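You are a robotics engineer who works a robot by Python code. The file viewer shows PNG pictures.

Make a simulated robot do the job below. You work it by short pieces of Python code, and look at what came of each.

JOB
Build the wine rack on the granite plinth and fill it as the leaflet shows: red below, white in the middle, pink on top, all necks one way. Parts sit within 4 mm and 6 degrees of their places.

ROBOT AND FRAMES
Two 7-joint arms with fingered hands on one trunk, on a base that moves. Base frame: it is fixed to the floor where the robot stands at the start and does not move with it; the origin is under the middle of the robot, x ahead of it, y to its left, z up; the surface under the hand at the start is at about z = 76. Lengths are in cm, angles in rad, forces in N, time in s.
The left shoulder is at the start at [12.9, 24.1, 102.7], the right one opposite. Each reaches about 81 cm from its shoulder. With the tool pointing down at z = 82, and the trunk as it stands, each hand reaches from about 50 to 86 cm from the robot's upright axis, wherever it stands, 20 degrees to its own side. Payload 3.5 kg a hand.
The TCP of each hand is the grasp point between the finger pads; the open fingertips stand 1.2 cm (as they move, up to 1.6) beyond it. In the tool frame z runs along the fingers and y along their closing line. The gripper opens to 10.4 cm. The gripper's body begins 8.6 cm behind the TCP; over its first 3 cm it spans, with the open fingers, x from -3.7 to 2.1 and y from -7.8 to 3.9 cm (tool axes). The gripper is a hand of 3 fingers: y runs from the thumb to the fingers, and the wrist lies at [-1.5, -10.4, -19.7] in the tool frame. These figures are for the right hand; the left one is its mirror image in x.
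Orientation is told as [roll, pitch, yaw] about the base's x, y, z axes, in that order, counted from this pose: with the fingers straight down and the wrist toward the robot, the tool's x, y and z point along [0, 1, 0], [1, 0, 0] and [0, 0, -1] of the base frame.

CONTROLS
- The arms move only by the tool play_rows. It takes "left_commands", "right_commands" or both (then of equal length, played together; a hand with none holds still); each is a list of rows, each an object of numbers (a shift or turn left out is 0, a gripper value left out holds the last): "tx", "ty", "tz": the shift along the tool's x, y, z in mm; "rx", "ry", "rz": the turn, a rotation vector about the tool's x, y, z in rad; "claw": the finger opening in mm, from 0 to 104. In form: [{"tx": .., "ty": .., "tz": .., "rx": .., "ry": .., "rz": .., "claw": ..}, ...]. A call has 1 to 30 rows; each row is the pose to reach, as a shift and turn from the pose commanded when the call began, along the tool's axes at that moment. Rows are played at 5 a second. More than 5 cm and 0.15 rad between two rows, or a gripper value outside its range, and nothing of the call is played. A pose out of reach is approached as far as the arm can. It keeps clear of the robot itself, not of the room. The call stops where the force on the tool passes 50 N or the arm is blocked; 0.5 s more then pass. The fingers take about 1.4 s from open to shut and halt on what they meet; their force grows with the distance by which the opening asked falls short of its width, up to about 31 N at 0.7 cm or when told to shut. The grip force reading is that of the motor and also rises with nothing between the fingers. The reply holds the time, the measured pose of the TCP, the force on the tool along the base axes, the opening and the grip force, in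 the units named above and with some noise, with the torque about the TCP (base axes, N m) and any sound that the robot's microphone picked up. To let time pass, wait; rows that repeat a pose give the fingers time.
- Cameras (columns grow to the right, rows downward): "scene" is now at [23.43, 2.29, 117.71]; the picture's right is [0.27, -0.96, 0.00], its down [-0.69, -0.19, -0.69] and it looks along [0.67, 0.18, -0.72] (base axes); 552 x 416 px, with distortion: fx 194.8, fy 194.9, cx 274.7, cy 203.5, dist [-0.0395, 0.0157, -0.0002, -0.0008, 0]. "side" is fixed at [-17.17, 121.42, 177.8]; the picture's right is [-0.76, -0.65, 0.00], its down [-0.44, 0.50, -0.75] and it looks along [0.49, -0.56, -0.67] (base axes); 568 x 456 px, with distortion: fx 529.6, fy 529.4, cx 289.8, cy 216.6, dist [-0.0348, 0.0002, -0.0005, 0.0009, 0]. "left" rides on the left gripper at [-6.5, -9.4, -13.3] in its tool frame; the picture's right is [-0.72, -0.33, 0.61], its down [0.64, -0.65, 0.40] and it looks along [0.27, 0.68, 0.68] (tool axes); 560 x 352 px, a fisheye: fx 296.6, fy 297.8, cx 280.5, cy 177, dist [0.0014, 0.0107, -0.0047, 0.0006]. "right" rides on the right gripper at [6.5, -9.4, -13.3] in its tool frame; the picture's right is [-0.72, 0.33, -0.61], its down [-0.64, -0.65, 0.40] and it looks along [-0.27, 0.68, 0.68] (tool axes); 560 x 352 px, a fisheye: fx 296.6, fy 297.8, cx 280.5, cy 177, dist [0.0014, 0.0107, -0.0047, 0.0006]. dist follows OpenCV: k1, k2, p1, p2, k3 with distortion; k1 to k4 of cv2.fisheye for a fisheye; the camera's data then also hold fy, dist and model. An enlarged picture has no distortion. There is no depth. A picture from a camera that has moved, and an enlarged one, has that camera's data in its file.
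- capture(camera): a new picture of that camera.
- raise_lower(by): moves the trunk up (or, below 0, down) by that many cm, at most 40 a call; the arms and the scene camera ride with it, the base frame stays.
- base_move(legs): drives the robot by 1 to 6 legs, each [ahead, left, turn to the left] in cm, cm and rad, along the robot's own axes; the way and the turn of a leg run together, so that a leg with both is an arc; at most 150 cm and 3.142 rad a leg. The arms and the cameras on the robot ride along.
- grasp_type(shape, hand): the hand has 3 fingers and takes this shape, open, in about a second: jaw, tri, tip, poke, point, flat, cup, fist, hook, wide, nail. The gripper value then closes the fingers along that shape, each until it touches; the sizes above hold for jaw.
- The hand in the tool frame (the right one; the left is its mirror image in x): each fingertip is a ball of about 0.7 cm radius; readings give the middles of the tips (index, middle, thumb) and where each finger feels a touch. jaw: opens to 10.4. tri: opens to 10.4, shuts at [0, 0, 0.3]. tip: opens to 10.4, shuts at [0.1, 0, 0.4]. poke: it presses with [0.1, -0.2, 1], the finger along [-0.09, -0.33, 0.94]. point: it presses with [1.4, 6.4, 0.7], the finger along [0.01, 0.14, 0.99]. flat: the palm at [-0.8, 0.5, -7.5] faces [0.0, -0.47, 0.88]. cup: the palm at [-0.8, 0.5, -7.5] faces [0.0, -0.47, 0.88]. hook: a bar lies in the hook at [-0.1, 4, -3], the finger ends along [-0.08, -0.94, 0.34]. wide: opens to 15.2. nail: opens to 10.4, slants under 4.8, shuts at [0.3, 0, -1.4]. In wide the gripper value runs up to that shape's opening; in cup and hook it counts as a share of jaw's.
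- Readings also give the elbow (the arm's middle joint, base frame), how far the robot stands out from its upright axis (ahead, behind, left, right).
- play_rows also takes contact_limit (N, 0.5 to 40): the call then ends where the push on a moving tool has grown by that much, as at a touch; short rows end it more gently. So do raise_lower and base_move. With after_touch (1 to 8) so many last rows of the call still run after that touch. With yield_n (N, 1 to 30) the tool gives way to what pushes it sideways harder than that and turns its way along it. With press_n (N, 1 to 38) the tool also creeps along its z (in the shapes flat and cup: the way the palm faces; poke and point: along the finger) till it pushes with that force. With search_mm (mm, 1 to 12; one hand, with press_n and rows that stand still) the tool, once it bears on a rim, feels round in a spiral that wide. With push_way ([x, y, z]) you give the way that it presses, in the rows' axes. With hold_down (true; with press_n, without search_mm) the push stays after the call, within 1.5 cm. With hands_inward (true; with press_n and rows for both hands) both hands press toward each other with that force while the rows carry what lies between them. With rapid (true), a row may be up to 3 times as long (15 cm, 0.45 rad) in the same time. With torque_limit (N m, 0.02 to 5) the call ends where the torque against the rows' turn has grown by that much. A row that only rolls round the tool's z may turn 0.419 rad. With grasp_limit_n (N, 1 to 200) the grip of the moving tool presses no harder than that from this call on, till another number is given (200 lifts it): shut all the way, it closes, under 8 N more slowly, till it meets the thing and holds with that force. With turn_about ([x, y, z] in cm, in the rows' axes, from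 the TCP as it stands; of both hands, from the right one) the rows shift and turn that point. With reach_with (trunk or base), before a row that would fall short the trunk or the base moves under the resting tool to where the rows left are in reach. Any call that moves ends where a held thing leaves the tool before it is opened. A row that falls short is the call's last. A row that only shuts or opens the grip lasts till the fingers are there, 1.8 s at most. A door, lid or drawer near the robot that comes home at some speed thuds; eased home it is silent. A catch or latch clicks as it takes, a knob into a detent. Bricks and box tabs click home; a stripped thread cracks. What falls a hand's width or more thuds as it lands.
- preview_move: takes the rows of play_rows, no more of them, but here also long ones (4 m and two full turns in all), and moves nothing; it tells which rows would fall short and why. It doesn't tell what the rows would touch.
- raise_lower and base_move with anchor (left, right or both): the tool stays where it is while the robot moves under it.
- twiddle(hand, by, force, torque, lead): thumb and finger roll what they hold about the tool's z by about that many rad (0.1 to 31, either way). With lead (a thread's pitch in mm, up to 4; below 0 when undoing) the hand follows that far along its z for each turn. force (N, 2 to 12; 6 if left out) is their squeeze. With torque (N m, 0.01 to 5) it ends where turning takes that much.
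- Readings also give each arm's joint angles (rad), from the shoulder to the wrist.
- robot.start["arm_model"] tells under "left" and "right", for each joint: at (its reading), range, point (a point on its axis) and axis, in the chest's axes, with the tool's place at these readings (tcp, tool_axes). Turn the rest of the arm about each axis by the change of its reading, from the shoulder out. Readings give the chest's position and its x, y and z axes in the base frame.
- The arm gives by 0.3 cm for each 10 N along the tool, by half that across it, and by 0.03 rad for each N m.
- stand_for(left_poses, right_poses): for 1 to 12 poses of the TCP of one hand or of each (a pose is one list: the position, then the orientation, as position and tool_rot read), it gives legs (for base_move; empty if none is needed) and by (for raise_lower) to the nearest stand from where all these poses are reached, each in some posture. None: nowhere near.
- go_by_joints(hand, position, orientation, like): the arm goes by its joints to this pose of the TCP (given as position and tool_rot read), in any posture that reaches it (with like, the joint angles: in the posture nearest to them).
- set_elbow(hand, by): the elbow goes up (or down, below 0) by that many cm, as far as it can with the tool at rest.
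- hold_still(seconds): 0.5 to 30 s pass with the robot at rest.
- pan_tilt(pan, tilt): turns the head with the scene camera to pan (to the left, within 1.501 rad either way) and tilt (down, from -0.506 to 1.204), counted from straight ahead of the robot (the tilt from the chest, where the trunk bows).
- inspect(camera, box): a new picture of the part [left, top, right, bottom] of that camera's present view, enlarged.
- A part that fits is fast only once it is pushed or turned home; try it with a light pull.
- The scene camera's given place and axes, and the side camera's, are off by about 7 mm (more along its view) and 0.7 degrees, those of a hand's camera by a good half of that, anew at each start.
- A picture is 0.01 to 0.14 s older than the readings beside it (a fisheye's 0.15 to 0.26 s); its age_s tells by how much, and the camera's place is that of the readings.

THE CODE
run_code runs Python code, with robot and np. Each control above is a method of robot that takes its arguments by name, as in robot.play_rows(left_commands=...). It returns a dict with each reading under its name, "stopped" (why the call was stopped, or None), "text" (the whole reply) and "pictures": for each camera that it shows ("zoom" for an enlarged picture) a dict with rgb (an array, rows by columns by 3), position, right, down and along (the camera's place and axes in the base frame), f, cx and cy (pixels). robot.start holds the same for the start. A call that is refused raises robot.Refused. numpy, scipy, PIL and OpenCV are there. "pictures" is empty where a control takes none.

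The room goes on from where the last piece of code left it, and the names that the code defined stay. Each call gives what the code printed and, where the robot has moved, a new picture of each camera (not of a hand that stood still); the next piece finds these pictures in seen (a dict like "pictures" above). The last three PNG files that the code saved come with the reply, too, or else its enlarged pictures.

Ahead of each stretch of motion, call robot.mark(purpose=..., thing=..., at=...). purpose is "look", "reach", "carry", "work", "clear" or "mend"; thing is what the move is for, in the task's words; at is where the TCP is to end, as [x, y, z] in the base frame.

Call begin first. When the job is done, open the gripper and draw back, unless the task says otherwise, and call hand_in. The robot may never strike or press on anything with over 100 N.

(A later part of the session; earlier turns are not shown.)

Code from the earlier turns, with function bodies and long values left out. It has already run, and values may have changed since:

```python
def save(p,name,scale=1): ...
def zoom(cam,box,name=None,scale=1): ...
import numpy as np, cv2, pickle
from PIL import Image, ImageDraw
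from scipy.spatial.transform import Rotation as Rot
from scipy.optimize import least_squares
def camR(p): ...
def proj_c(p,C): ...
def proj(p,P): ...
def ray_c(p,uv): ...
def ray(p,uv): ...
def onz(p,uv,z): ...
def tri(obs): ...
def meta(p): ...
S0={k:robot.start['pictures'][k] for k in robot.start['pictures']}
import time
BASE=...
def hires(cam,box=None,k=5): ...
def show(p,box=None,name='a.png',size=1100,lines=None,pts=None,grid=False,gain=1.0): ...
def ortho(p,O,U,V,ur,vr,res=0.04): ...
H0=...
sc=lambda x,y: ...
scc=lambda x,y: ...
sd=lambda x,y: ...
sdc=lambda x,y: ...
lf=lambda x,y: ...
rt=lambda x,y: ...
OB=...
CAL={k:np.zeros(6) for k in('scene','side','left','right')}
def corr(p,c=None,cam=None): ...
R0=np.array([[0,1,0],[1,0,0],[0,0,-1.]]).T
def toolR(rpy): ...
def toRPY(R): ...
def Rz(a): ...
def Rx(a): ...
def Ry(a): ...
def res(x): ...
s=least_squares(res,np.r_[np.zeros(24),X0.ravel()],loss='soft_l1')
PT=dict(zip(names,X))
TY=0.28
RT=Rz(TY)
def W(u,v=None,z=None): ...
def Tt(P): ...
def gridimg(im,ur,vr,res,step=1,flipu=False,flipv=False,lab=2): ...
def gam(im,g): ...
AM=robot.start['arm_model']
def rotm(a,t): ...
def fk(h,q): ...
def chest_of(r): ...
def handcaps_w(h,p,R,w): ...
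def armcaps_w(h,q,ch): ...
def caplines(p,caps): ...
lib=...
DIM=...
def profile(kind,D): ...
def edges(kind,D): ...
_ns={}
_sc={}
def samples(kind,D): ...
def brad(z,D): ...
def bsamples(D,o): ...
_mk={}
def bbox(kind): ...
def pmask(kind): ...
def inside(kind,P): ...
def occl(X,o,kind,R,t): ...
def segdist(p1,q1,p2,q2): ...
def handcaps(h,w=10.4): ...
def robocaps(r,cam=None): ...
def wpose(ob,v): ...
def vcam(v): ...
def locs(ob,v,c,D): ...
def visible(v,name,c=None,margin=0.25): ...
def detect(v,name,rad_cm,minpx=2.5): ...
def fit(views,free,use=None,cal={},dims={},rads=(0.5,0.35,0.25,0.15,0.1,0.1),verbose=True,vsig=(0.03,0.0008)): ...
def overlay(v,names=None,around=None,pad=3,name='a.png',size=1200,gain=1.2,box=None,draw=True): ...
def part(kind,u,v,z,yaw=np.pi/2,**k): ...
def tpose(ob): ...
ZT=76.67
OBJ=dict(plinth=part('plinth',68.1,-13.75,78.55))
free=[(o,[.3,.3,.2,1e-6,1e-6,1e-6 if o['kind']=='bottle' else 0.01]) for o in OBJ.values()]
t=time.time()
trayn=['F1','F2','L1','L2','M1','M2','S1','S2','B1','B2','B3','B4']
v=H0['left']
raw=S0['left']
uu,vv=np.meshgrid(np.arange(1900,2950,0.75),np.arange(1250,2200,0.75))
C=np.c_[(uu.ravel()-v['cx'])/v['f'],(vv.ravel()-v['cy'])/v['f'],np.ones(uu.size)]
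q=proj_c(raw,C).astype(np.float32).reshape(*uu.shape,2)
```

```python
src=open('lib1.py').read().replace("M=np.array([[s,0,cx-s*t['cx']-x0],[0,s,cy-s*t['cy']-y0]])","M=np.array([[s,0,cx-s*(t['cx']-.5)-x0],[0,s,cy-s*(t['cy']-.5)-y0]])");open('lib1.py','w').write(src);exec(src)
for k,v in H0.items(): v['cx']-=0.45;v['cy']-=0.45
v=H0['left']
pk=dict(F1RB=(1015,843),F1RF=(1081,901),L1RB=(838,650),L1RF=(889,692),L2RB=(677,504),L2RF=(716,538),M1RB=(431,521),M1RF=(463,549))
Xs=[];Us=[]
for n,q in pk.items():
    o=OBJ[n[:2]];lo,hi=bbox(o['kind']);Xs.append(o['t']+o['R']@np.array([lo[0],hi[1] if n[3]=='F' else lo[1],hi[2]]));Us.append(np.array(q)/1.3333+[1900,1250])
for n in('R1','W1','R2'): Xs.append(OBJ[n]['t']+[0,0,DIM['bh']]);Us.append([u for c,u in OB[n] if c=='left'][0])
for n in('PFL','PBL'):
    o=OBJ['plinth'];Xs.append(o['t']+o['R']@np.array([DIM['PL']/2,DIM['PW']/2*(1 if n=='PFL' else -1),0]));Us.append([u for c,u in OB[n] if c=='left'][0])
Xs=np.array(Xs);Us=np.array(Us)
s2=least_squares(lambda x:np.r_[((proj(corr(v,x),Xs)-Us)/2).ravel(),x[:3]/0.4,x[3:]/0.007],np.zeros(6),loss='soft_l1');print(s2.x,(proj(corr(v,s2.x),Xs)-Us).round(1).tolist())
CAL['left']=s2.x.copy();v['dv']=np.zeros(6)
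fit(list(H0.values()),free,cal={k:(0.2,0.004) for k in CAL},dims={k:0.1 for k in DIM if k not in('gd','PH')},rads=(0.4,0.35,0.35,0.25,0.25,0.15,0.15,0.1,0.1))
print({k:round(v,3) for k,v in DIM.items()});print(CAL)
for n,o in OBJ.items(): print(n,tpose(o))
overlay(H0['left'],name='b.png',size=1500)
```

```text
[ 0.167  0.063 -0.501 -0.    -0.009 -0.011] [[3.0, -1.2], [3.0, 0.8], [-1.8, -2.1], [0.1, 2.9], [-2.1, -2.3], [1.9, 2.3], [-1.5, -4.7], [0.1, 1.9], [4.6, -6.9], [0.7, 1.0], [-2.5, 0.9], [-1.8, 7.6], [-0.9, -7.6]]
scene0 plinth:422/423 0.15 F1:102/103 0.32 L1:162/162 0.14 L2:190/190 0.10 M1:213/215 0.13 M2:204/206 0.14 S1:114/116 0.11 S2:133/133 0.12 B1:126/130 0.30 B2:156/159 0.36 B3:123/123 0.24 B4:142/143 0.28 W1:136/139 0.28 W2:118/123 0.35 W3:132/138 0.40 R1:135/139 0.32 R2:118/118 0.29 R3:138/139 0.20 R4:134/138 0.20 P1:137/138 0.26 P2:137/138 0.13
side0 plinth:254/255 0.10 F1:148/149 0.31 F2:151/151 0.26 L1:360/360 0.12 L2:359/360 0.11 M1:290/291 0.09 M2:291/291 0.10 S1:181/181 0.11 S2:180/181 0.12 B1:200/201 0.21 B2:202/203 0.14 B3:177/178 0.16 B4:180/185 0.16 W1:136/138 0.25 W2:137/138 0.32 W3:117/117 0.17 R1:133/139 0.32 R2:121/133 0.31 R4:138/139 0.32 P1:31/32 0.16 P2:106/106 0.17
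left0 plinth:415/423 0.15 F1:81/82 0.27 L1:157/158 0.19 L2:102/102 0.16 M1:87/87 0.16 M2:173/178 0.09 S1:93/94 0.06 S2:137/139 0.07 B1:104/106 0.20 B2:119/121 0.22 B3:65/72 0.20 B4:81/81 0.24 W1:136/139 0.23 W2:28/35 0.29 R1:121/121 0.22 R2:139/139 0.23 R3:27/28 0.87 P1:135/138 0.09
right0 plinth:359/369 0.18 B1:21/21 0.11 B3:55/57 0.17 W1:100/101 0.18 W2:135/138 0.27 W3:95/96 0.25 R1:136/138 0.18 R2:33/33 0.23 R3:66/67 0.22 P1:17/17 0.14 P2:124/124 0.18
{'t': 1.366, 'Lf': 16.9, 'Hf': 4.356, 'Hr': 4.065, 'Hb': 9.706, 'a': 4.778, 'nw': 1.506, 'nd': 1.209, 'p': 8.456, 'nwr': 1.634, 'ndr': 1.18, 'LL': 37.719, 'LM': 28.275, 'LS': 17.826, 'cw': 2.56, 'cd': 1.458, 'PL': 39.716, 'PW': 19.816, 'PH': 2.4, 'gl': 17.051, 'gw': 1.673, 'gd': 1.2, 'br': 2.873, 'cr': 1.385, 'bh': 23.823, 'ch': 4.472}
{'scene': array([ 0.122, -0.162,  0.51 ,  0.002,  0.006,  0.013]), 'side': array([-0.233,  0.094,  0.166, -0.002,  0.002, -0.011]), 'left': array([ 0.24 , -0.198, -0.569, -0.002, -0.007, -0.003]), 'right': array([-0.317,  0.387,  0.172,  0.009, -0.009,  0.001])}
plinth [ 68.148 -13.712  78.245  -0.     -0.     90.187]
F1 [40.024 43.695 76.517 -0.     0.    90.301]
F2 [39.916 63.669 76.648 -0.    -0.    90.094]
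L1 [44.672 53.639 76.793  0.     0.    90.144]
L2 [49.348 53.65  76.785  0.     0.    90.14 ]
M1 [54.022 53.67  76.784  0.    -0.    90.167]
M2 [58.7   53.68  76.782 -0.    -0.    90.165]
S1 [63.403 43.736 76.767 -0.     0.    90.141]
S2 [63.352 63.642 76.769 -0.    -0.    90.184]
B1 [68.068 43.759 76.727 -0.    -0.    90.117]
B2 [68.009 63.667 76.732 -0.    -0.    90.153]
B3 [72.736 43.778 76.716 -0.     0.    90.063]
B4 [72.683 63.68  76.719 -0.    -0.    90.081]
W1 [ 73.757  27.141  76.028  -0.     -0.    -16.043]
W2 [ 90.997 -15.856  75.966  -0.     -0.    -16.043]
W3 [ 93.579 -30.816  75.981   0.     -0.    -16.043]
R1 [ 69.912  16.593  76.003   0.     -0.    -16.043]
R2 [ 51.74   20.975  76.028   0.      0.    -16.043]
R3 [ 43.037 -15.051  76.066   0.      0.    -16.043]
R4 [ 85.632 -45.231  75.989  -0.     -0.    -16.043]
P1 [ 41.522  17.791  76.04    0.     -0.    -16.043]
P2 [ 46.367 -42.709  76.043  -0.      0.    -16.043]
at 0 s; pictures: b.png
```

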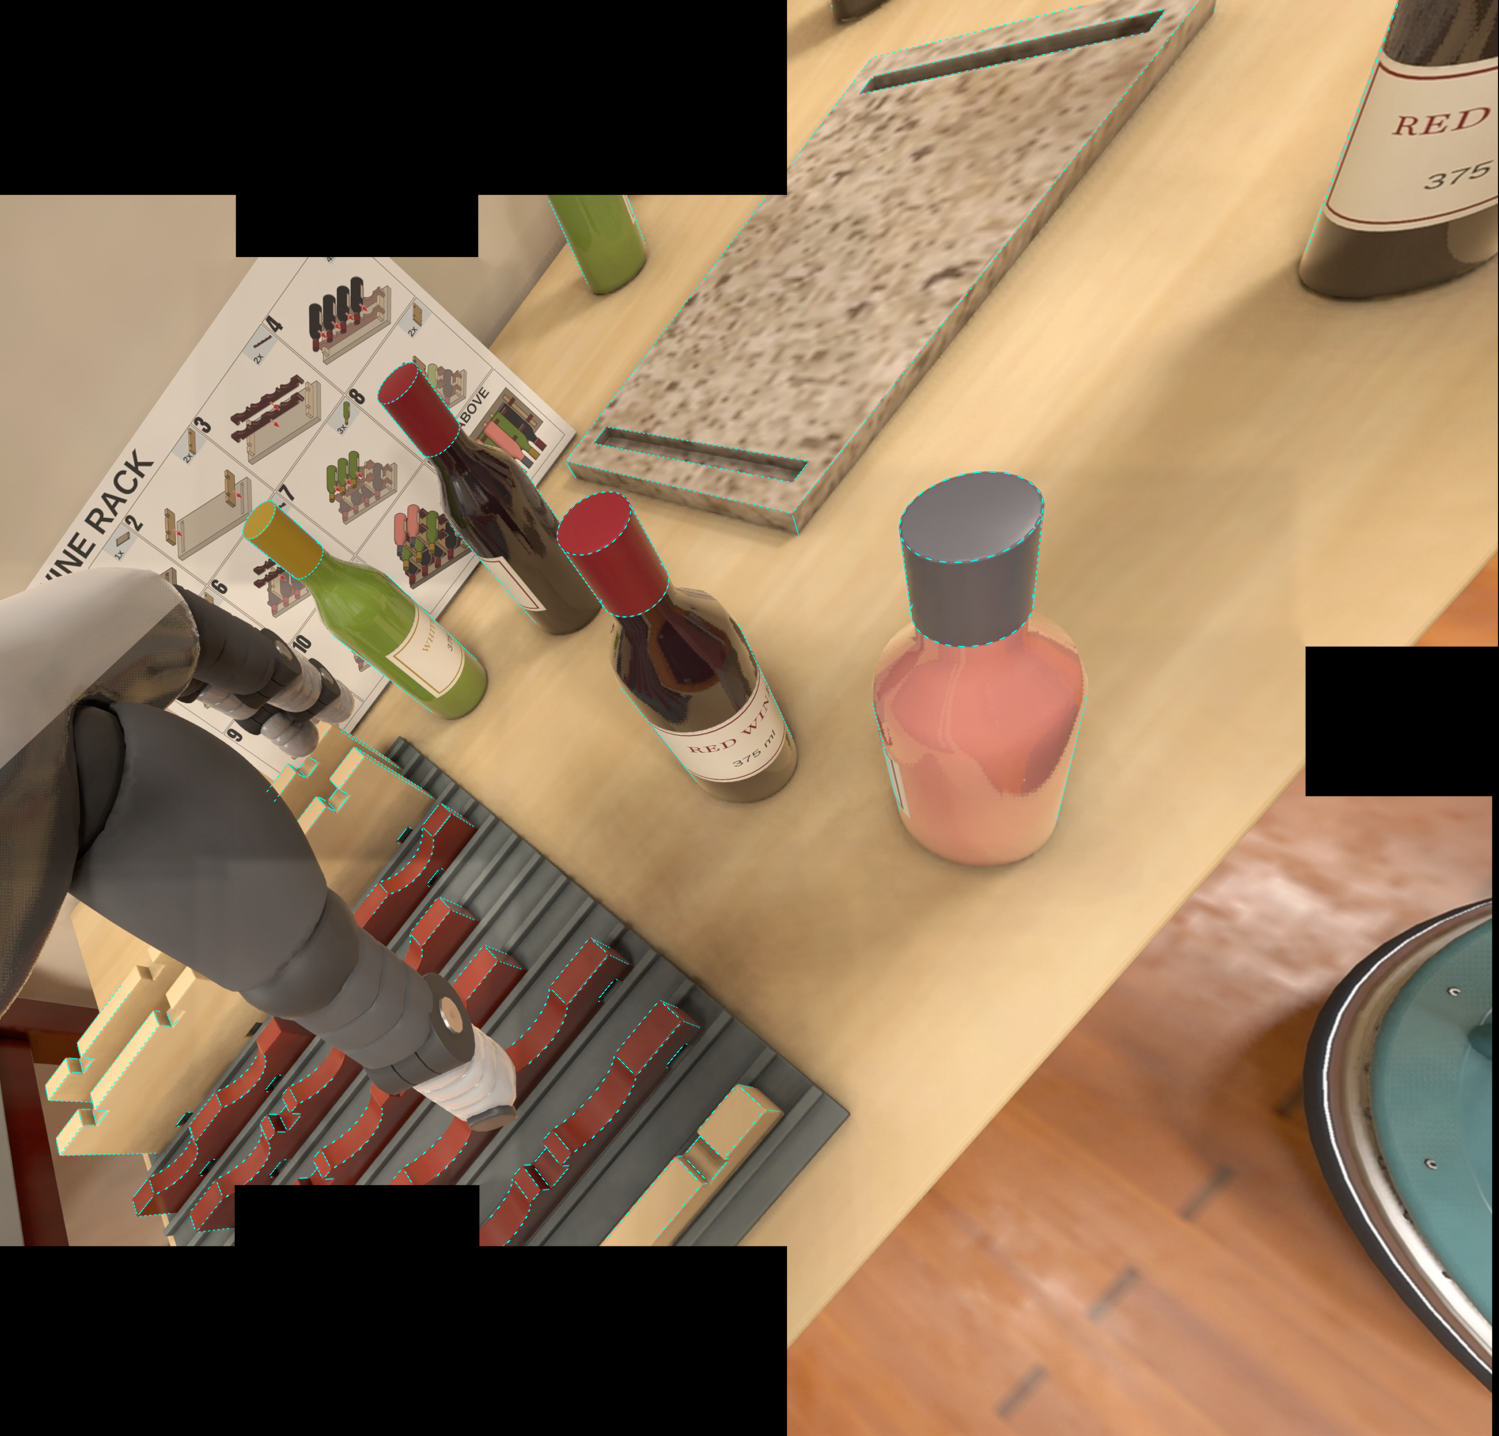

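```python
lib=r'''
def ik(h,q,p,R,ch,it=30,elbow=None,qn=None):
    pc=ch[1].T@(p-ch[0]);Rc=ch[1].T@R;q=np.array(q,float);rg=np.array(AM[h]['range'])
    for i in range(it):
        t,Rt,P,A=fk(h,q);e=np.r_[pc-t,20*Rot.from_matrix(Rc@Rt.T).as_rotvec()]
        J=np.vstack([np.cross(A,t-P).T,20*A.T])
        if elbow is not None:
            Je=np.cross(A,P[3]-P).T;Je[:,3:]=0;J=np.vstack([J,0.1*Je]);e=np.r_[e,0.1*(ch[1].T@(elbow-ch[0])-P[3])]
        elif np.abs(e).max()<0.01: break
        fr=np.ones(7)
        for k in range(3):
            Jf=J*fr;dq=np.linalg.solve(Jf.T@Jf+(1. if np.abs(e[:6]).max()<2 else 10)*np.eye(7),Jf.T@e)
            bad=((q>=rg[:,1]-1e-6)&(dq>0))|((q<=rg[:,0]+1e-6)&(dq<0))
            if not bad.any(): break
            fr[bad]=0
        dq*=min(1,0.3/max(1e-9,np.abs(dq).max()));q=np.clip(q+dq,rg[:,0],rg[:,1])
    t,Rt,P,A=fk(h,q);return q,max(np.linalg.norm(pc-t),20*np.linalg.norm(Rot.from_matrix(Rc@Rt.T).as_rotvec()))
def chest_at(u,v,head=0,z=122.): return W(u,v,z),Rz(TY+head)
def wrist(h,p,R): return p+R@np.array([-1.5 if h=='right' else 1.5,-10.44,-19.72])
def shoulder(h,ch): return ch[0]+ch[1]@np.array([2,24.05 if h=='left' else -24.05,0])
def swivel_pt(h,p,R,ch,a):
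    S=shoulder(h,ch);w=wrist(h,p,R);d=np.linalg.norm(w-S);n=(w-S)/d;x=(30.3**2-27.9**2+d*d)/(2*d);r=np.sqrt(max(30.3**2-x*x,4))
    dn=np.array([0,0,-1.]);dn=dn-n*(dn@n);dn/=np.linalg.norm(dn);out=np.cross(n,dn)*(1 if h=='left' else -1)
    return S+n*x+r*(np.cos(a)*dn+np.sin(a)*out)
def swivel_of(h,q,ch):
    P=fk(h,q)[2]@ch[1].T+ch[0];n=P[5]-P[1];n/=np.linalg.norm(n);dn=np.array([0,0,-1.]);dn=dn-n*(dn@n);dn/=np.linalg.norm(dn);out=np.cross(n,dn)*(1 if h=='left' else -1)
    return np.arctan2((P[3]-P[1])@out,(P[3]-P[1])@dn)
def sdf(ob,X,R=None,t=None):
    if R is None: R,t=ob['R'],ob['t']
    P=(X-t)@R;k=ob['kind']
    if k=='bottle': a=np.hypot(P[:,0],P[:,1])-brad(P[:,2],DIM);b=np.abs(P[:,2]-12)-12
    elif k in('plinth','box'):
        lo,hi=bbox(k) if k=='plinth' else ob['box'];d=np.maximum(lo-P,P-hi);return np.linalg.norm(np.maximum(d,0),axis=1)+np.minimum(d.max(1),0)
    else:
        m=pmask(k)[1];xc=np.clip(P[:,0],-21.9,21.9);zc=np.clip(P[:,2],-1.9,11.9)
        a=m[((zc+2)/0.02).astype(int),((xc+22)/0.02).astype(int)]+np.hypot(P[:,0]-xc,P[:,2]-zc);b=np.abs(P[:,1])-DIM['t']/2
    return np.hypot(np.maximum(a,0),np.maximum(b,0))+np.minimum(np.maximum(a,b),0)
def mkbox(lo,hi): return dict(kind='box',R=RT,t=np.zeros(3),box=(np.array(lo,float),np.array(hi,float)))
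_la=np.arctan2(14.1,26.4)
ROOM=dict(table=mkbox([34.3,-53.5,62],[104,76.5,76]),tray=mkbox([37.4,33,75],[75.5,74.5,77.3]),wall=mkbox([103.5,-200,0],[120,200,250]),
  leaflet=dict(kind='box',R=RT@Ry(_la),t=W(81.8,0,76),box=(np.array([0,2,0.]),np.array([1,44.2,30.]))),lstand=mkbox([90,2,76],[103,44,88]))
def capspheres(caps,step=1.0):
    X=[];r=[];idx=[]
    for i,(a,b,rr) in enumerate(caps):
        n=max(2,int(np.linalg.norm(b-a)/max(step*0.6,rr*0.5))+1);X.append(a+(b-a)*np.linspace(0,1,n)[:,None]);r+=[rr]*n;idx+=[i]*n
    return np.vstack(X),np.array(r),np.array(idx)
CAPN=['wrist','cuff','palm','cam','idx1','idx2','mid1','mid2','th1','th2','th3','upper','elbow','fore']
def objspheres(ob,R,t):
    if ob['kind']=='bottle':
        z=np.r_[np.arange(2,23.1,1.)];r=brad(z,DIM);X=np.c_[0*z,0*z,z];a=np.linspace(0,2*np.pi,12,endpoint=False)
        X=np.vstack([X,np.c_[2.4*np.cos(a),2.4*np.sin(a),0*a+0.5]]);r=np.r_[r,0.5+0*a];X[0,2]=2.9
        return X@R.T+t,r
    P=samples(ob['kind'],DIM)[0][::2];return P@R.T+t,np.zeros(len(P))
def clearance(X,r,ign=()):
    out={}
    for n,o in {**OBJ,**ROOM}.items():
        if n in ign or o.get('hand'): continue
        d=sdf(o,X)-r;i=d.argmin();out[n]=(d[i],i)
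    return out
def chk(h,q,p,R,w,ch,ign=(),held=None):
    X,r,idx=capspheres(handcaps_w(h,p,R,w)+armcaps_w(h,q,ch));c=clearance(X,r,ign);o={(CAPN[idx[i]],n):d for n,(d,i) in c.items()}
    if held is not None:
        X,r=objspheres(held,R@held['R'],p+R@held['t']);o.update({('load',n):d for n,(d,i) in clearance(X,r,ign).items()})
    return o
def worst(o,k=3): return ', '.join('%s-%s %.1f'%(*a,d) for a,d in sorted(o.items(),key=lambda z:z[1])[:k])
def TR(yaw=0,tilt=0): return RT@Rz(np.radians(yaw))@R0@Ry(np.radians(tilt))
QN={'left':np.array([0.6,0.7,0.6,1.4,0.8,-1.0,0.]),'right':np.array([0.6,0.7,-0.6,1.4,-0.8,-1.0,0.])}
def survey(h,p,R,ch,w=3,ign=(),q0=None,sw=(0,30,60,90,120)):
    print(h,'T',Tt(p),'dist %.1f'%np.linalg.norm(wrist(h,p,R)-shoulder(h,ch)))
    q=QN[h] if q0 is None else q0
    for a in sw:
        q2,e=ik(h,q,p,R,ch,60,elbow=swivel_pt(h,p,R,ch,np.radians(a)));q2,e=ik(h,q2,p,R,ch,30)
        if e<0.1: q=q2
        print('   sw %d->%d err %.1f'%(a,np.degrees(swivel_of(h,q2,ch)),e),q2.round(2),worst(chk(h,q2,p,R,w,ch,ign)))
'''
open('lib5.py','w').write(lib); exec(lib)
ch=chest_of(robot.start)
for h in('left','right'): print(np.degrees(swivel_of(h,robot.start[h+'_joint angles'],ch)))
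ch=chest_at(2,48)
survey('left',W(40,63.6,79.8),TR(),ch,ign=['F2'],q0=robot.start['left_joint angles']);survey('right',W(40,43.6,79.8),TR(),ch,ign=['F1'],q0=robot.start['right_joint angles'])
ch=chest_at(17.5,-13.7)
for y in(90,-90):
    print('yaw',y)
    survey('left',W(68.1,3.2,80.3),TR(y),ch);survey('right',W(68.1,-30.6,80.3),TR(-y),ch)
```

```text
35.87034196007908
86.30892913804864
left T [40.  63.6 79.8] dist 34.7
   sw 0->0 err 0.0 [-0.1   0.03 -0.26  2.06 -0.16 -1.33  0.25] idx2-L1 0.2, idx2-tray 1.4, idx2-table 2.7
   sw 30->30 err 0.0 [ 0.08  0.42 -0.6   2.06 -0.02 -1.37  0.72] idx2-L1 0.2, idx2-tray 1.4, idx2-table 2.7
   sw 60->60 err 0.0 [ 0.47  0.71 -1.11  2.06  0.13 -1.35  1.2 ] idx2-L1 0.2, idx2-tray 1.4, idx2-table 2.7
   sw 90->90 err 0.0 [ 1.05  0.76 -1.81  2.06  0.25 -1.26  1.67] idx2-L1 0.2, idx2-tray 1.4, idx2-table 2.7
   sw 120->120 err 0.0 [ 1.52  0.53 -2.39  2.06  0.32 -1.13  2.15] idx2-L1 0.2, idx2-tray 1.4, idx2-table 2.7
right T [40.  43.6 79.8] dist 38.6
   sw 0->0 err 0.0 [ 0.04 -0.03 -0.62  1.9  -0.36 -1.41  0.58] idx2-L1 0.3, idx2-tray 1.4, idx2-table 2.7
   sw 30->30 err 0.0 [ 0.33  0.26 -0.98  1.9  -0.12 -1.51  1.01] idx2-L1 0.3, idx2-tray 1.4, idx2-table 2.7
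   sw 60->60 err 0.0 [ 0.74  0.4  -1.45  1.89  0.14 -1.51  1.44] idx2-L1 0.3, idx2-tray 1.4, idx2-table 2.7
   sw 90->90 err 0.0 [ 1.17  0.35 -1.94  1.89  0.38 -1.39  1.87] idx2-L1 0.3, idx2-tray 1.4, idx2-table 2.7
   sw 120->120 err 0.0 [ 1.53  0.13 -2.35  1.89  0.55 -1.19  2.28] idx2-L1 0.3, idx2-tray 1.4, idx2-table 2.7
yaw 90
left T [68.1  3.2 80.3] dist 54.9
   sw 0->0 err 0.0 [ 0.7  -0.24 -0.27  0.89 -0.62 -1.82  1.83] idx2-plinth 0.9, idx2-table 3.2, idx1-R1 5.5
   sw 30->30 err 0.0 [ 0.81 -0.05 -0.73  0.89 -0.09 -1.9   2.06] idx2-plinth 0.9, idx2-table 3.2, elbow-P1 4.7
   sw 60->60 err 0.0 [ 0.98  0.07 -1.22  0.89  0.46 -1.86  2.3 ] idx2-plinth 0.9, idx2-table 3.2, elbow-P1 4.3
   sw 90->90 err 0.0 [ 1.2   0.09 -1.71  0.89  0.97 -1.71  2.47] idx2-plinth 0.9, idx2-table 3.2, idx1-R1 5.5
   sw 120->119 err 0.0 [ 1.39  0.01 -2.2   0.89  1.44 -1.49  2.56] idx2-plinth 0.9, idx2-table 3.2, idx1-R1 5.5
right T [ 68.1 -30.6  80.3] dist 54.9
   sw 0->0 err 0.0 [ 0.7  -0.24 -0.27  0.89 -0.62 -1.82  1.83] idx2-plinth 0.9, idx2-table 3.2, elbow-R3 6.5
   sw 30->30 err 0.0 [ 0.81 -0.05 -0.74  0.89 -0.08 -1.9   2.06] idx2-plinth 0.9, elbow-P2 3.0, idx2-table 3.2
   sw 60->60 err 0.0 [ 0.98  0.07 -1.22  0.89  0.46 -1.86  2.3 ] idx2-plinth 0.9, elbow-P2 2.1, idx2-table 3.2
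   sw 90->90 err 0.0 [ 1.2   0.09 -1.71  0.89  0.97 -1.71  2.47] idx2-plinth 0.9, idx2-table 3.2, elbow-P2 5.8
   sw 120->119 err 0.0 [ 1.39  0.01 -2.2   0.89  1.44 -1.49  2.56] idx2-plinth 0.9, idx2-table 3.2, elbow-P2 10.6
yaw -90
left T [68.1  3.2 80.3] dist 54.8
   sw 0->0 err 0.0 [ 0.73  0.04  0.05  0.89  0.65 -1.65 -1.59] wrist-R1 -3.7, elbow-P1 -0.4, mid2-plinth 0.9
   sw 30->29 err 0.0 [ 0.77  0.25 -0.43  0.89  1.11 -1.47 -1.45] wrist-R1 -3.7, elbow-P1 -2.6, elbow-R2 -2.2
   sw 60->59 err 0.0 [ 0.92  0.42 -0.96  0.89  1.57 -1.25 -1.39] wrist-R1 -3.7, elbow-R2 -2.3, mid2-plinth 0.9
   sw 90->89 err 0.0 [ 1.14  0.49 -1.54  0.89  2.07 -1.02 -1.46] wrist-R1 -3.7, mid2-plinth 0.9, elbow-R2 1.6
   sw 120->119 err 0.0 [ 1.38  0.43 -2.12  0.89  2.66 -0.86 -1.66] wrist-R1 -3.7, mid2-plinth 0.9, idx2-table 3.2
right T [ 68.1 -30.6  80.3] dist 54.8
   sw 0->0 err 0.0 [ 0.73  0.04  0.05  0.89  0.65 -1.65 -1.59] elbow-P2 -3.2, mid2-plinth 0.9, idx2-table 3.2
   sw 30->29 err 0.0 [ 0.77  0.25 -0.44  0.89  1.12 -1.47 -1.44] elbow-P2 -4.0, mid2-plinth 0.9, idx2-table 3.2
   sw 60->59 err 0.0 [ 0.92  0.42 -0.96  0.89  1.57 -1.25 -1.39] elbow-P2 0.4, mid2-plinth 0.9, idx2-table 3.2
   sw 90->89 err 0.0 [ 1.15  0.49 -1.54  0.89  2.07 -1.02 -1.46] mid2-plinth 0.9, idx2-table 3.2, elbow-P2 4.8
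   sw 120->119 err 0.0 [ 1.38  0.43 -2.12  0.89  2.67 -0.86 -1.66] mid2-plinth 0.9, idx2-table 3.2, elbow-P2 8.6
at 0 s; pictures: none, as the robot has not moved
```

```python
lib=r'''
ST=robot.start
def upd(r,pr=True):
    global ST
    ST=r
    if pr: brief(r)
    return r
def pose(h,r=None):
    r=r or ST;return np.array(r[h+'_position'],float),toolR(r[h+'_tool_rot'])
def basepose(r=None):
    b=(r or ST)['robot x, y, heading'];return np.r_[Tt([b[0],b[1],0])[:2],b[2]-TY]
def brief(r):
    ch=chest_of(r)
    print('t=%.1f stopped=%s base'%(r['clock'],r['stopped']),basepose(r),'chest',Tt(ch[0]),*[(k,r[k]) for k in r if 'sound' in k or 'heard' in k])
    for h in('left','right'):
        p,R=pose(h,r);print(' ',h,Tt(p).round(2),np.degrees(toRPY(RT.T@R)).round(1),'w',r[h+'_grip_width'],'gf',r[h+'_grip_force'],'F',Tt(r[h+'_contact_force']).round(1),'sw %d'%np.degrees(swivel_of(h,r[h+'_joint angles'],ch)),'el',Tt(r[h+'_elbow']).round(0),np.round(r[h+'_joint angles'],2))
def goto_base(u,v,head=0,**k):
    b=basepose();d=Rz(-b[2])@np.array([u-b[0],v-b[1],0]);a=head-b[2]
    if abs(a)>1e-3:
        S=np.array([[np.sin(a),-(1-np.cos(a))],[1-np.cos(a),np.sin(a)]])/a;d[:2]=np.linalg.solve(S,d[:2])
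    return upd(robot.base_move(legs=[[float(d[0]),float(d[1]),float(a)]],**k))
def mark(purpose,thing,at): robot.mark(purpose=purpose,thing=thing,at=[round(float(x),1) for x in at])
'''
open('lib6.py','w').write(lib); exec(lib)
mark('reach','rack feet',W(40,63.6,79.8))
r=upd(robot.raise_lower(by=19.5,anchor='both'));print(r['text'])
```

```text
t=3.5 stopped=None base [ 0.212 -0.384 -0.28 ] chest [  3.907  -1.103 122.58 ]
  left [ 45.54  34.08 105.79] [ -0.1   0.  -16. ] w 10.39 gf 0.1 F [ 0.2  0.1 -0.8] sw 58 el [ 14.  49. 112.] [-0.49  1.07  1.04  2.3   1.29 -1.5   0.28]
  right [ 50.    -6.67 110.18] [  0.    0.1 -16. ] w 10.36 gf 0.1 F [0.5 0.8 0. ] sw 86 el [ 29. -31. 125.] [ 1.77  0.01 -1.42  1.55  1.01 -1.68  1.46]
clock: 3.5
left_position: [34.35, 45.34, 105.79]
left_tool_rot: [-0.001, 0.0, 0.001]
left_contact_force: [0.2, 0.2, -0.8]
left_moment: [0.02, -0.02, 0.02]
left_grip_width: 10.39
left_grip_force: 0.1
left_shape: jaw
left_fingertips: [[-0.63, 5.82, 0.32], [1.06, 5.93, 0.44], [-0.04, -5.87, 0.15]]
left_joint angles: [-0.487, 1.066, 1.042, 2.299, 1.293, -1.497, 0.276]
left_elbow: [0.14, 51.46, 111.51]
right_position: [49.9, 7.41, 110.18]
right_tool_rot: [0.0, 0.002, 0.0]
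right_contact_force: [0.3, 0.9, 0.0]
right_moment: [0.03, 0.0, 0.04]
right_grip_width: 10.36
right_grip_force: 0.1
right_shape: jaw
right_fingertips: [[0.58, 5.78, 0.3], [-1.09, 5.88, 0.38], [0.06, -5.83, 0.18]]
right_joint angles: [1.772, 0.012, -1.419, 1.552, 1.007, -1.684, 1.464]
right_elbow: [36.04, -21.58, 125.32]
trunk travel left (down, up): [-32.3, 43.1]
robot x, y, heading: [0.31, -0.31, 0.0]
stands out: [57.5, 24.0, 58.2, 29.6]
chest position: [4.06, 0.02, 122.58]
chest axes: [[0.9937, 0.0, -0.1123], [0.0, 1.0, 0.0], [0.1123, 0.0, 0.9937]]
head pan, tilt: [0.271, 0.805]
at 4 s; pictures: scene, side
```

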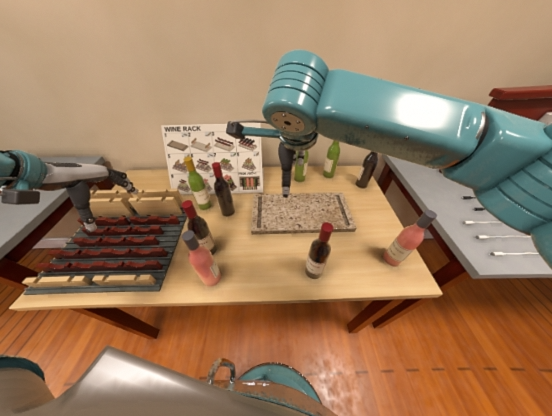

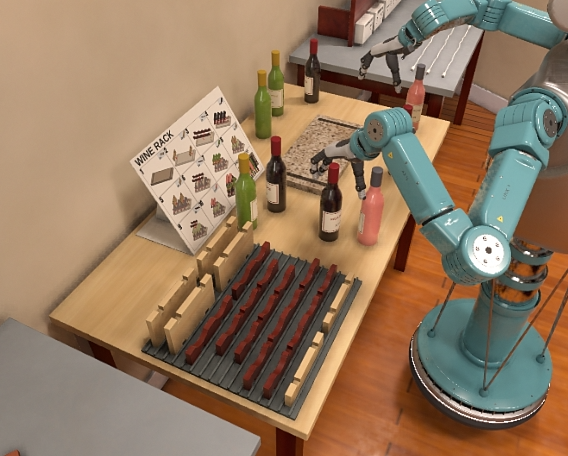

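```python
lib=r'''
VIEWS=[]
def avgread(n=6):
    rs=[robot.capture(camera='side') for i in range(n)];r=dict(rs[-1])
    for k in('left_position','right_position','left_tool_rot','right_tool_rot','chest position','left_contact_force','right_contact_force','left_moment','right_moment'):
        if k in r: r[k]=np.mean([x[k] for x in rs],0)
    return r
def boxfor(cam,X,pad=2.5):
    p=robot.capture(camera=cam)['pictures'][cam];b=BASE[cam];q=dict(b);q.update({k:p[k] for k in('position','right','down','along')})
    X=np.atleast_2d(X);X=np.vstack([X+pad*np.array(d) for d in((1,0,0),(-1,0,0),(0,1,0),(0,-1,0),(0,0,1),(0,0,-1))])
    C=(X-q['position'])@camR(q);ok=C[:,2]>0.45*np.linalg.norm(C,axis=1);uv=proj(q,X[ok]) if ok.any() else np.zeros((0,2))
    ins=(uv[:,0]>-15)&(uv[:,0]<b['W']+15)&(uv[:,1]>-15)&(uv[:,1]<b['H']+15)
    if ins.sum()<5: return None
    uv=uv[ins];bx=[int(max(0,uv[:,0].min())),int(max(0,uv[:,1].min())),int(min(b['W'],uv[:,0].max()+1)),int(min(b['H'],uv[:,1].max()+1))]
    return bx if bx[2]-bx[0]>12 and bx[3]-bx[1]>12 else None
def objpts(names,r=None):
    v={'tool':{h:pose(h,r) for h in('left','right')}};X=[]
    for n in names:
        o=OBJ[n];R,t=wpose(o,v);X.append(objspheres(o,R,t)[0])
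    return np.vstack(X)
def snap(cam,names=None,k=None,tag=None,box=None,X=None):
    k=k or {'scene':6,'side':6,'left':3,'right':3}[cam]
    if box is None and (names is not None or X is not None):
        box=boxfor(cam,objpts(names) if X is None else X)
        if box is None: return None
    v=hires(cam,box,k);v['objs']=dict(OBJ);v['caps']=robocaps(ST,cam);v['tool']={h:pose(h) for h in('left','right')};v['tag']='%s@%.0f'%(cam,ST['clock']);v['dv']=np.zeros(6);v['st']={k:x for k,x in ST.items() if k!='pictures'}
    if cam=='side': v['sig']=(0.003,0.0001)
    return v
'''
open('lib7.py','w').write(lib); exec(lib)
c=robot.capture(camera='side');print(c.keys());print(c['text'][:300])
for i in range(4):
    z=robot.inspect(camera='left',box=[100,100,200,200]);print(z['pictures']['zoom']['position'],z['pictures']['zoom']['along'],z.get('left_position'),z.get('left_tool_rot'))
v1=snap('scene',box=[0,60,552,416],k=5)
fit([v1],[],vsig=(0.1,0.002));print(v1['dv'])
L=[(W(np.array([[34.3,-53.5,76],[34.3,76.4,76],[104,76.4,76],[104,-53.5,76],[34.3,-53.5,76]])),(255,255,0))]
for vv in(-49,65):
  for z in(0,60): L.append((W(np.array([[38.5,vv,z],[45,vv,z],[45,vv+7,z],[38.5,vv+7,z],[38.5,vv,z]])),(0,255,255)))
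show(vcam(v1),name='a.png',size=1700,lines=L,gain=1.3)
```

```text
dict_keys(['stopped', 'text', 'taken', 'pictures'])
taken
[ 24.81  38.98 119.01] [ 0.684  0.269 -0.678] None None
[ 24.81  38.98 119.01] [ 0.684  0.269 -0.678] None None
[ 24.81  38.98 119.01] [ 0.684  0.269 -0.678] None None
[ 24.81  38.98 119.01] [ 0.684  0.269 -0.678] None None
scene@4 plinth:427/428 0.21 F1:147/148 0.31 F2:126/145 0.68 L1:350/350 0.12 L2:349/350 0.15 M1:283/284 0.11 M2:257/260 0.19 S1:180/181 0.23 S2:111/111 0.23 B1:196/201 0.24 B2:119/121 0.31 B3:150/153 0.27 B4:97/100 0.36 W1:135/138 0.38 W2:32/33 0.40 W3:64/66 0.98 R1:131/138 0.40 R2:105/105 0.27 R3:124/138 0.29 R4:64/66 0.89 P1:139/139 0.18 P2:139/139 0.31
[ 0.027  0.069  0.101  0.001 -0.     0.   ]
at 4 s; pictures: a.png
```

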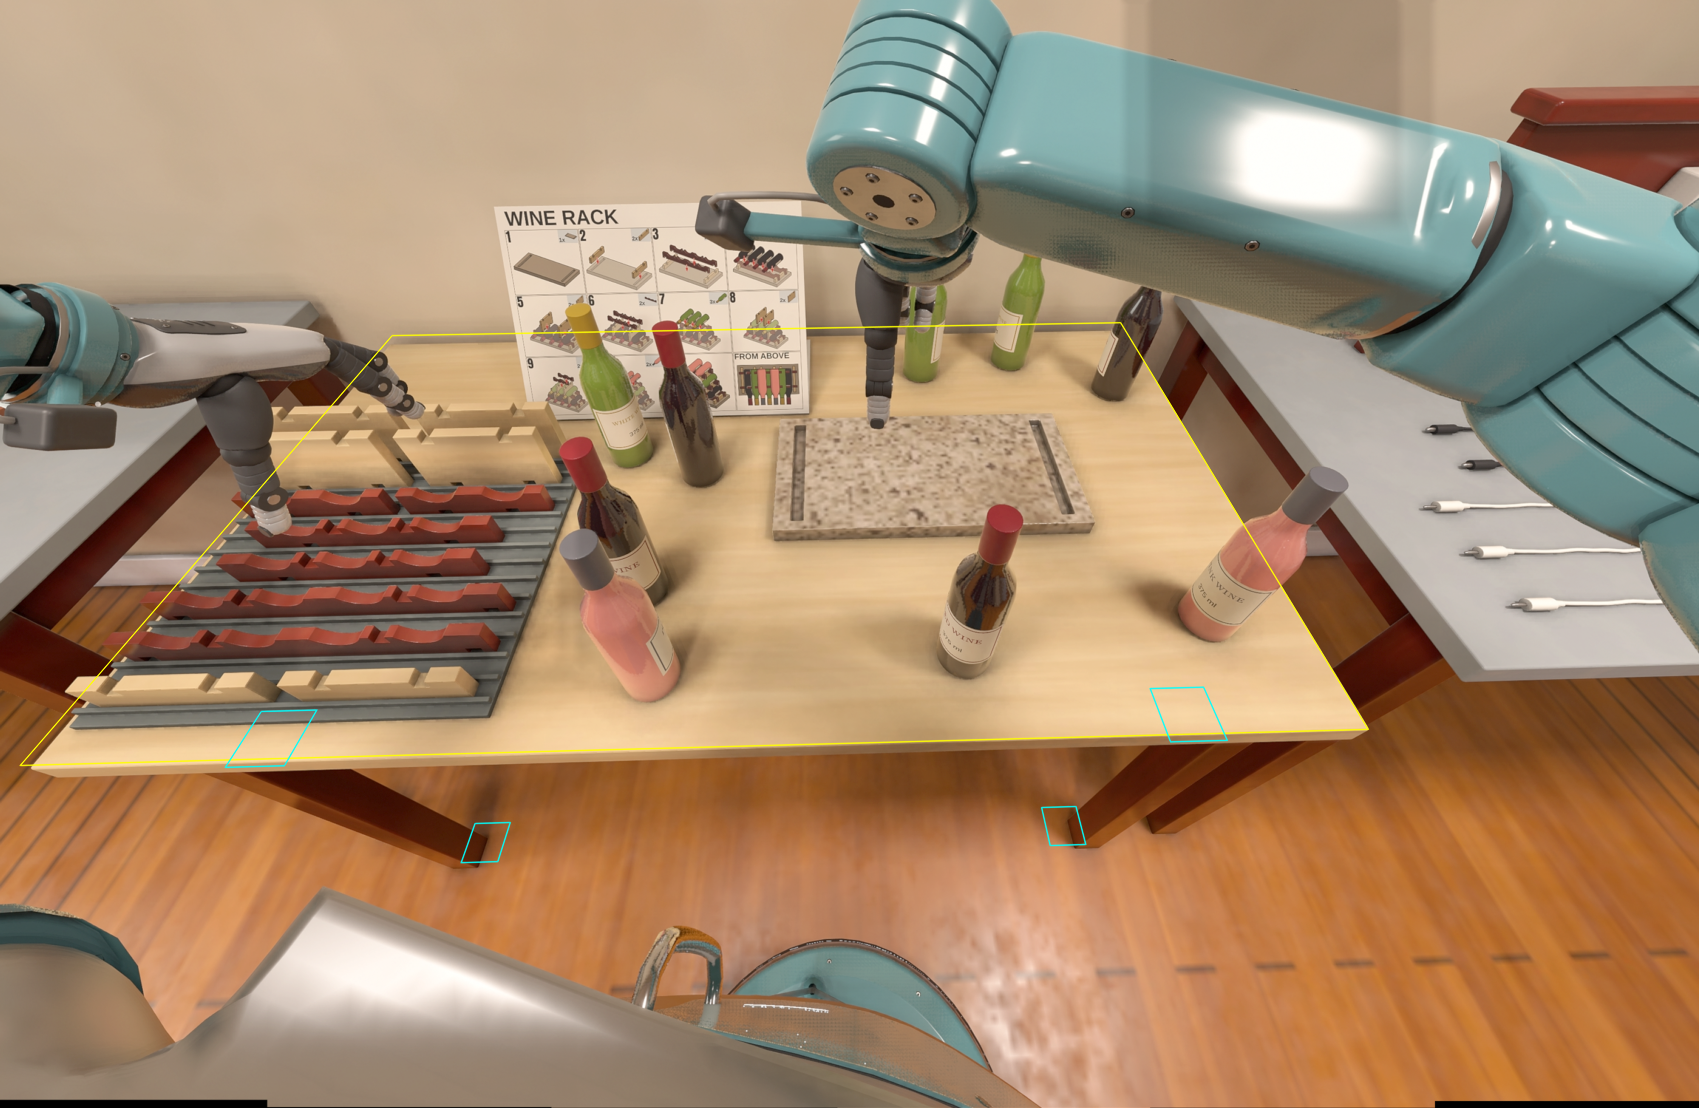

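```python
c=vcam(v1);s_=v1['rgb'].shape[1]/1700
for z in(70,80,90,100,110): print(z,onz(c,np.array([[680,928],[325,890]])*s_,z).round(1).tolist())
src=open('lib4.py').read().replace("([5.3,-10.4,-14.5],[6.0,-9.9,-14.],2.0)","([6.8,-10.2,-14.2],[6.8,-10.3,-14.2],2.2)")
a=src.index('def handcaps');b=src.index('def robocaps');exec(src[a:b]);open('lib4.py','w').write(src)
ROOM['table']=mkbox([34.2,-53.5,62],[101.5,76,76]);ROOM['wall']=mkbox([101.5,-200,0],[120,200,250])
def chest_at(u,v,head=0,z=122.58):
    pt=np.interp(z,[103.43,122.58,133.4],[0.31,0.1125,0]);R=Rz(TY+head);return W(u,v,z)+R@np.array([36.2*np.sin(pt),0,0]),R@Ry(pt)
mark('reach','rack feet',W(40,63.6,79.8))
r=goto_base(-1,48)
```

```text
70 [[16.9, 18.1, 70.0], [11.1, 50.9, 70.0]]
80 [[16.6, 15.7, 80.0], [11.7, 43.7, 80.0]]
90 [[16.3, 13.4, 90.0], [12.3, 36.4, 90.0]]
100 [[16.0, 11.0, 100.0], [12.9, 29.2, 100.0]]
110 [[15.8, 8.7, 110.0], [13.4, 21.9, 110.0]]
t=6.7 stopped=None base [-0.957 48.743 -0.016] chest [  3.263  49.017 122.71 ]
  left [ 34.12  93.8  105.8 ] [ 0.1  0.  -0.7] w 10.39 gf 0.2 F [-0.1 -0.2 -0.7] sw 58 el [  0. 101. 111.] [-0.49  1.07  1.04  2.3   1.3  -1.5   0.28]
  right [ 49.14  55.73 110.32] [ 0.1 -0.1 -0.7] w 10.36 gf 0.0 F [-0.3  0.5  0.2] sw 86 el [ 35.  27. 125.] [ 1.77  0.01 -1.42  1.55  1.01 -1.68  1.46]
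at 7 s; pictures: scene, right, left, side
```

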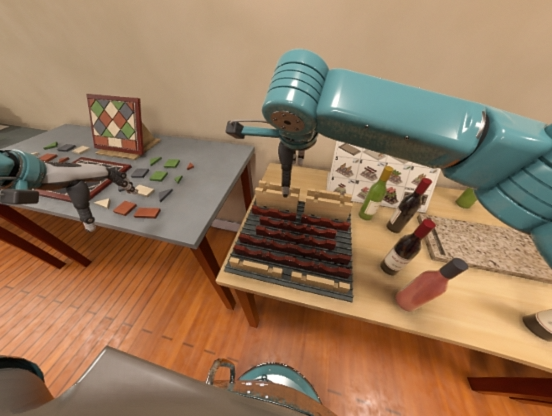

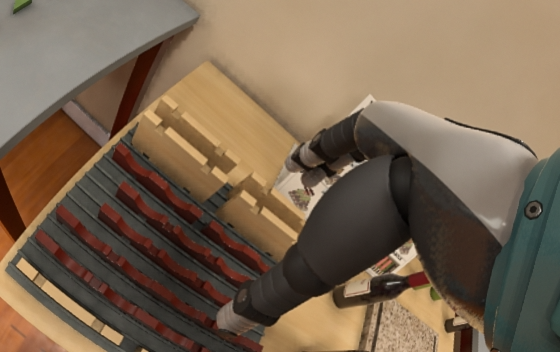

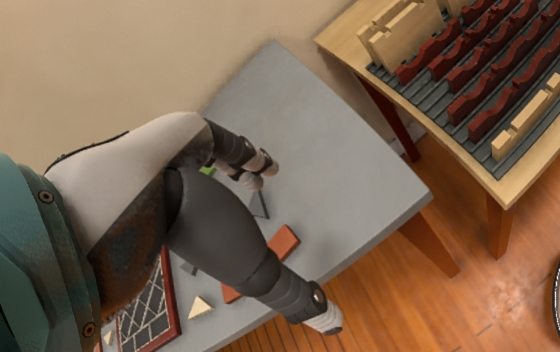

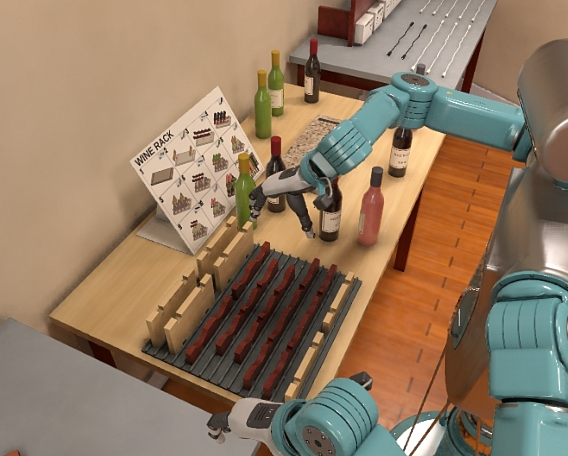

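```python
t=time.time()
V2=[snap('scene',list(OBJ),k=5),snap('left',trayn,k=4),snap('right',trayn+['plinth'],k=4)]
print(time.time()-t)
for v in V2:
    v['sig']=(0.3,0.006);fit([v],[],rads=(0.6,0.5,0.35,0.25,0.15,0.1));print(v['dv'])
overlay(V2[0],name='a.png',size=1400);overlay(V2[1],name='b.png',size=1000);overlay(V2[2],name='c.png',size=1400)
```

```text
18.579787969589233
scene@7 plinth:233/236 0.19 F1:158/159 0.35 F2:149/154 0.48 L1:359/360 0.17 L2:359/361 0.21 M1:297/297 0.16 M2:289/289 0.16 S1:176/177 0.12 S2:173/176 0.16 B1:198/199 0.36 B2:176/176 0.33 B3:163/166 0.39 B4:137/138 0.29 W1:137/138 0.36 W2:9/9 1.31 R1:123/124 0.35 R2:136/139 0.38 R3:15/16 0.75 P1:126/138 0.18
[ 0.411  0.13  -0.038  0.    -0.     0.   ]
left@7 F1:29/29 0.35 F2:149/151 0.34 L1:278/278 0.16 L2:323/323 0.16 M1:287/288 0.14 M2:285/288 0.16 S1:146/149 0.15 S2:181/181 0.12 B1:116/120 0.24 B2:199/202 0.21 B3:55/57 0.22 B4:167/175 0.19
[ 0.091 -0.273 -0.309 -0.001  0.002  0.   ]
right@7 plinth:223/225 0.16 F1:63/67 0.74 F2:128/162 0.29 L1:315/323 0.24 L2:310/312 0.24 M1:243/245 0.23 M2:255/256 0.22 S1:113/113 0.16 S2:174/174 0.16 B1:115/121 0.26 B2:192/195 0.25 B3:107/118 0.20 B4:158/159 0.17 W2:12/12 1.01 W3:8/9 0.90 R1:64/65 0.53 R2:59/74 0.21
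[ 0.252  0.36   0.021 -0.001  0.    -0.   ]
at 7 s; pictures: a.png, b.png, c.png
```

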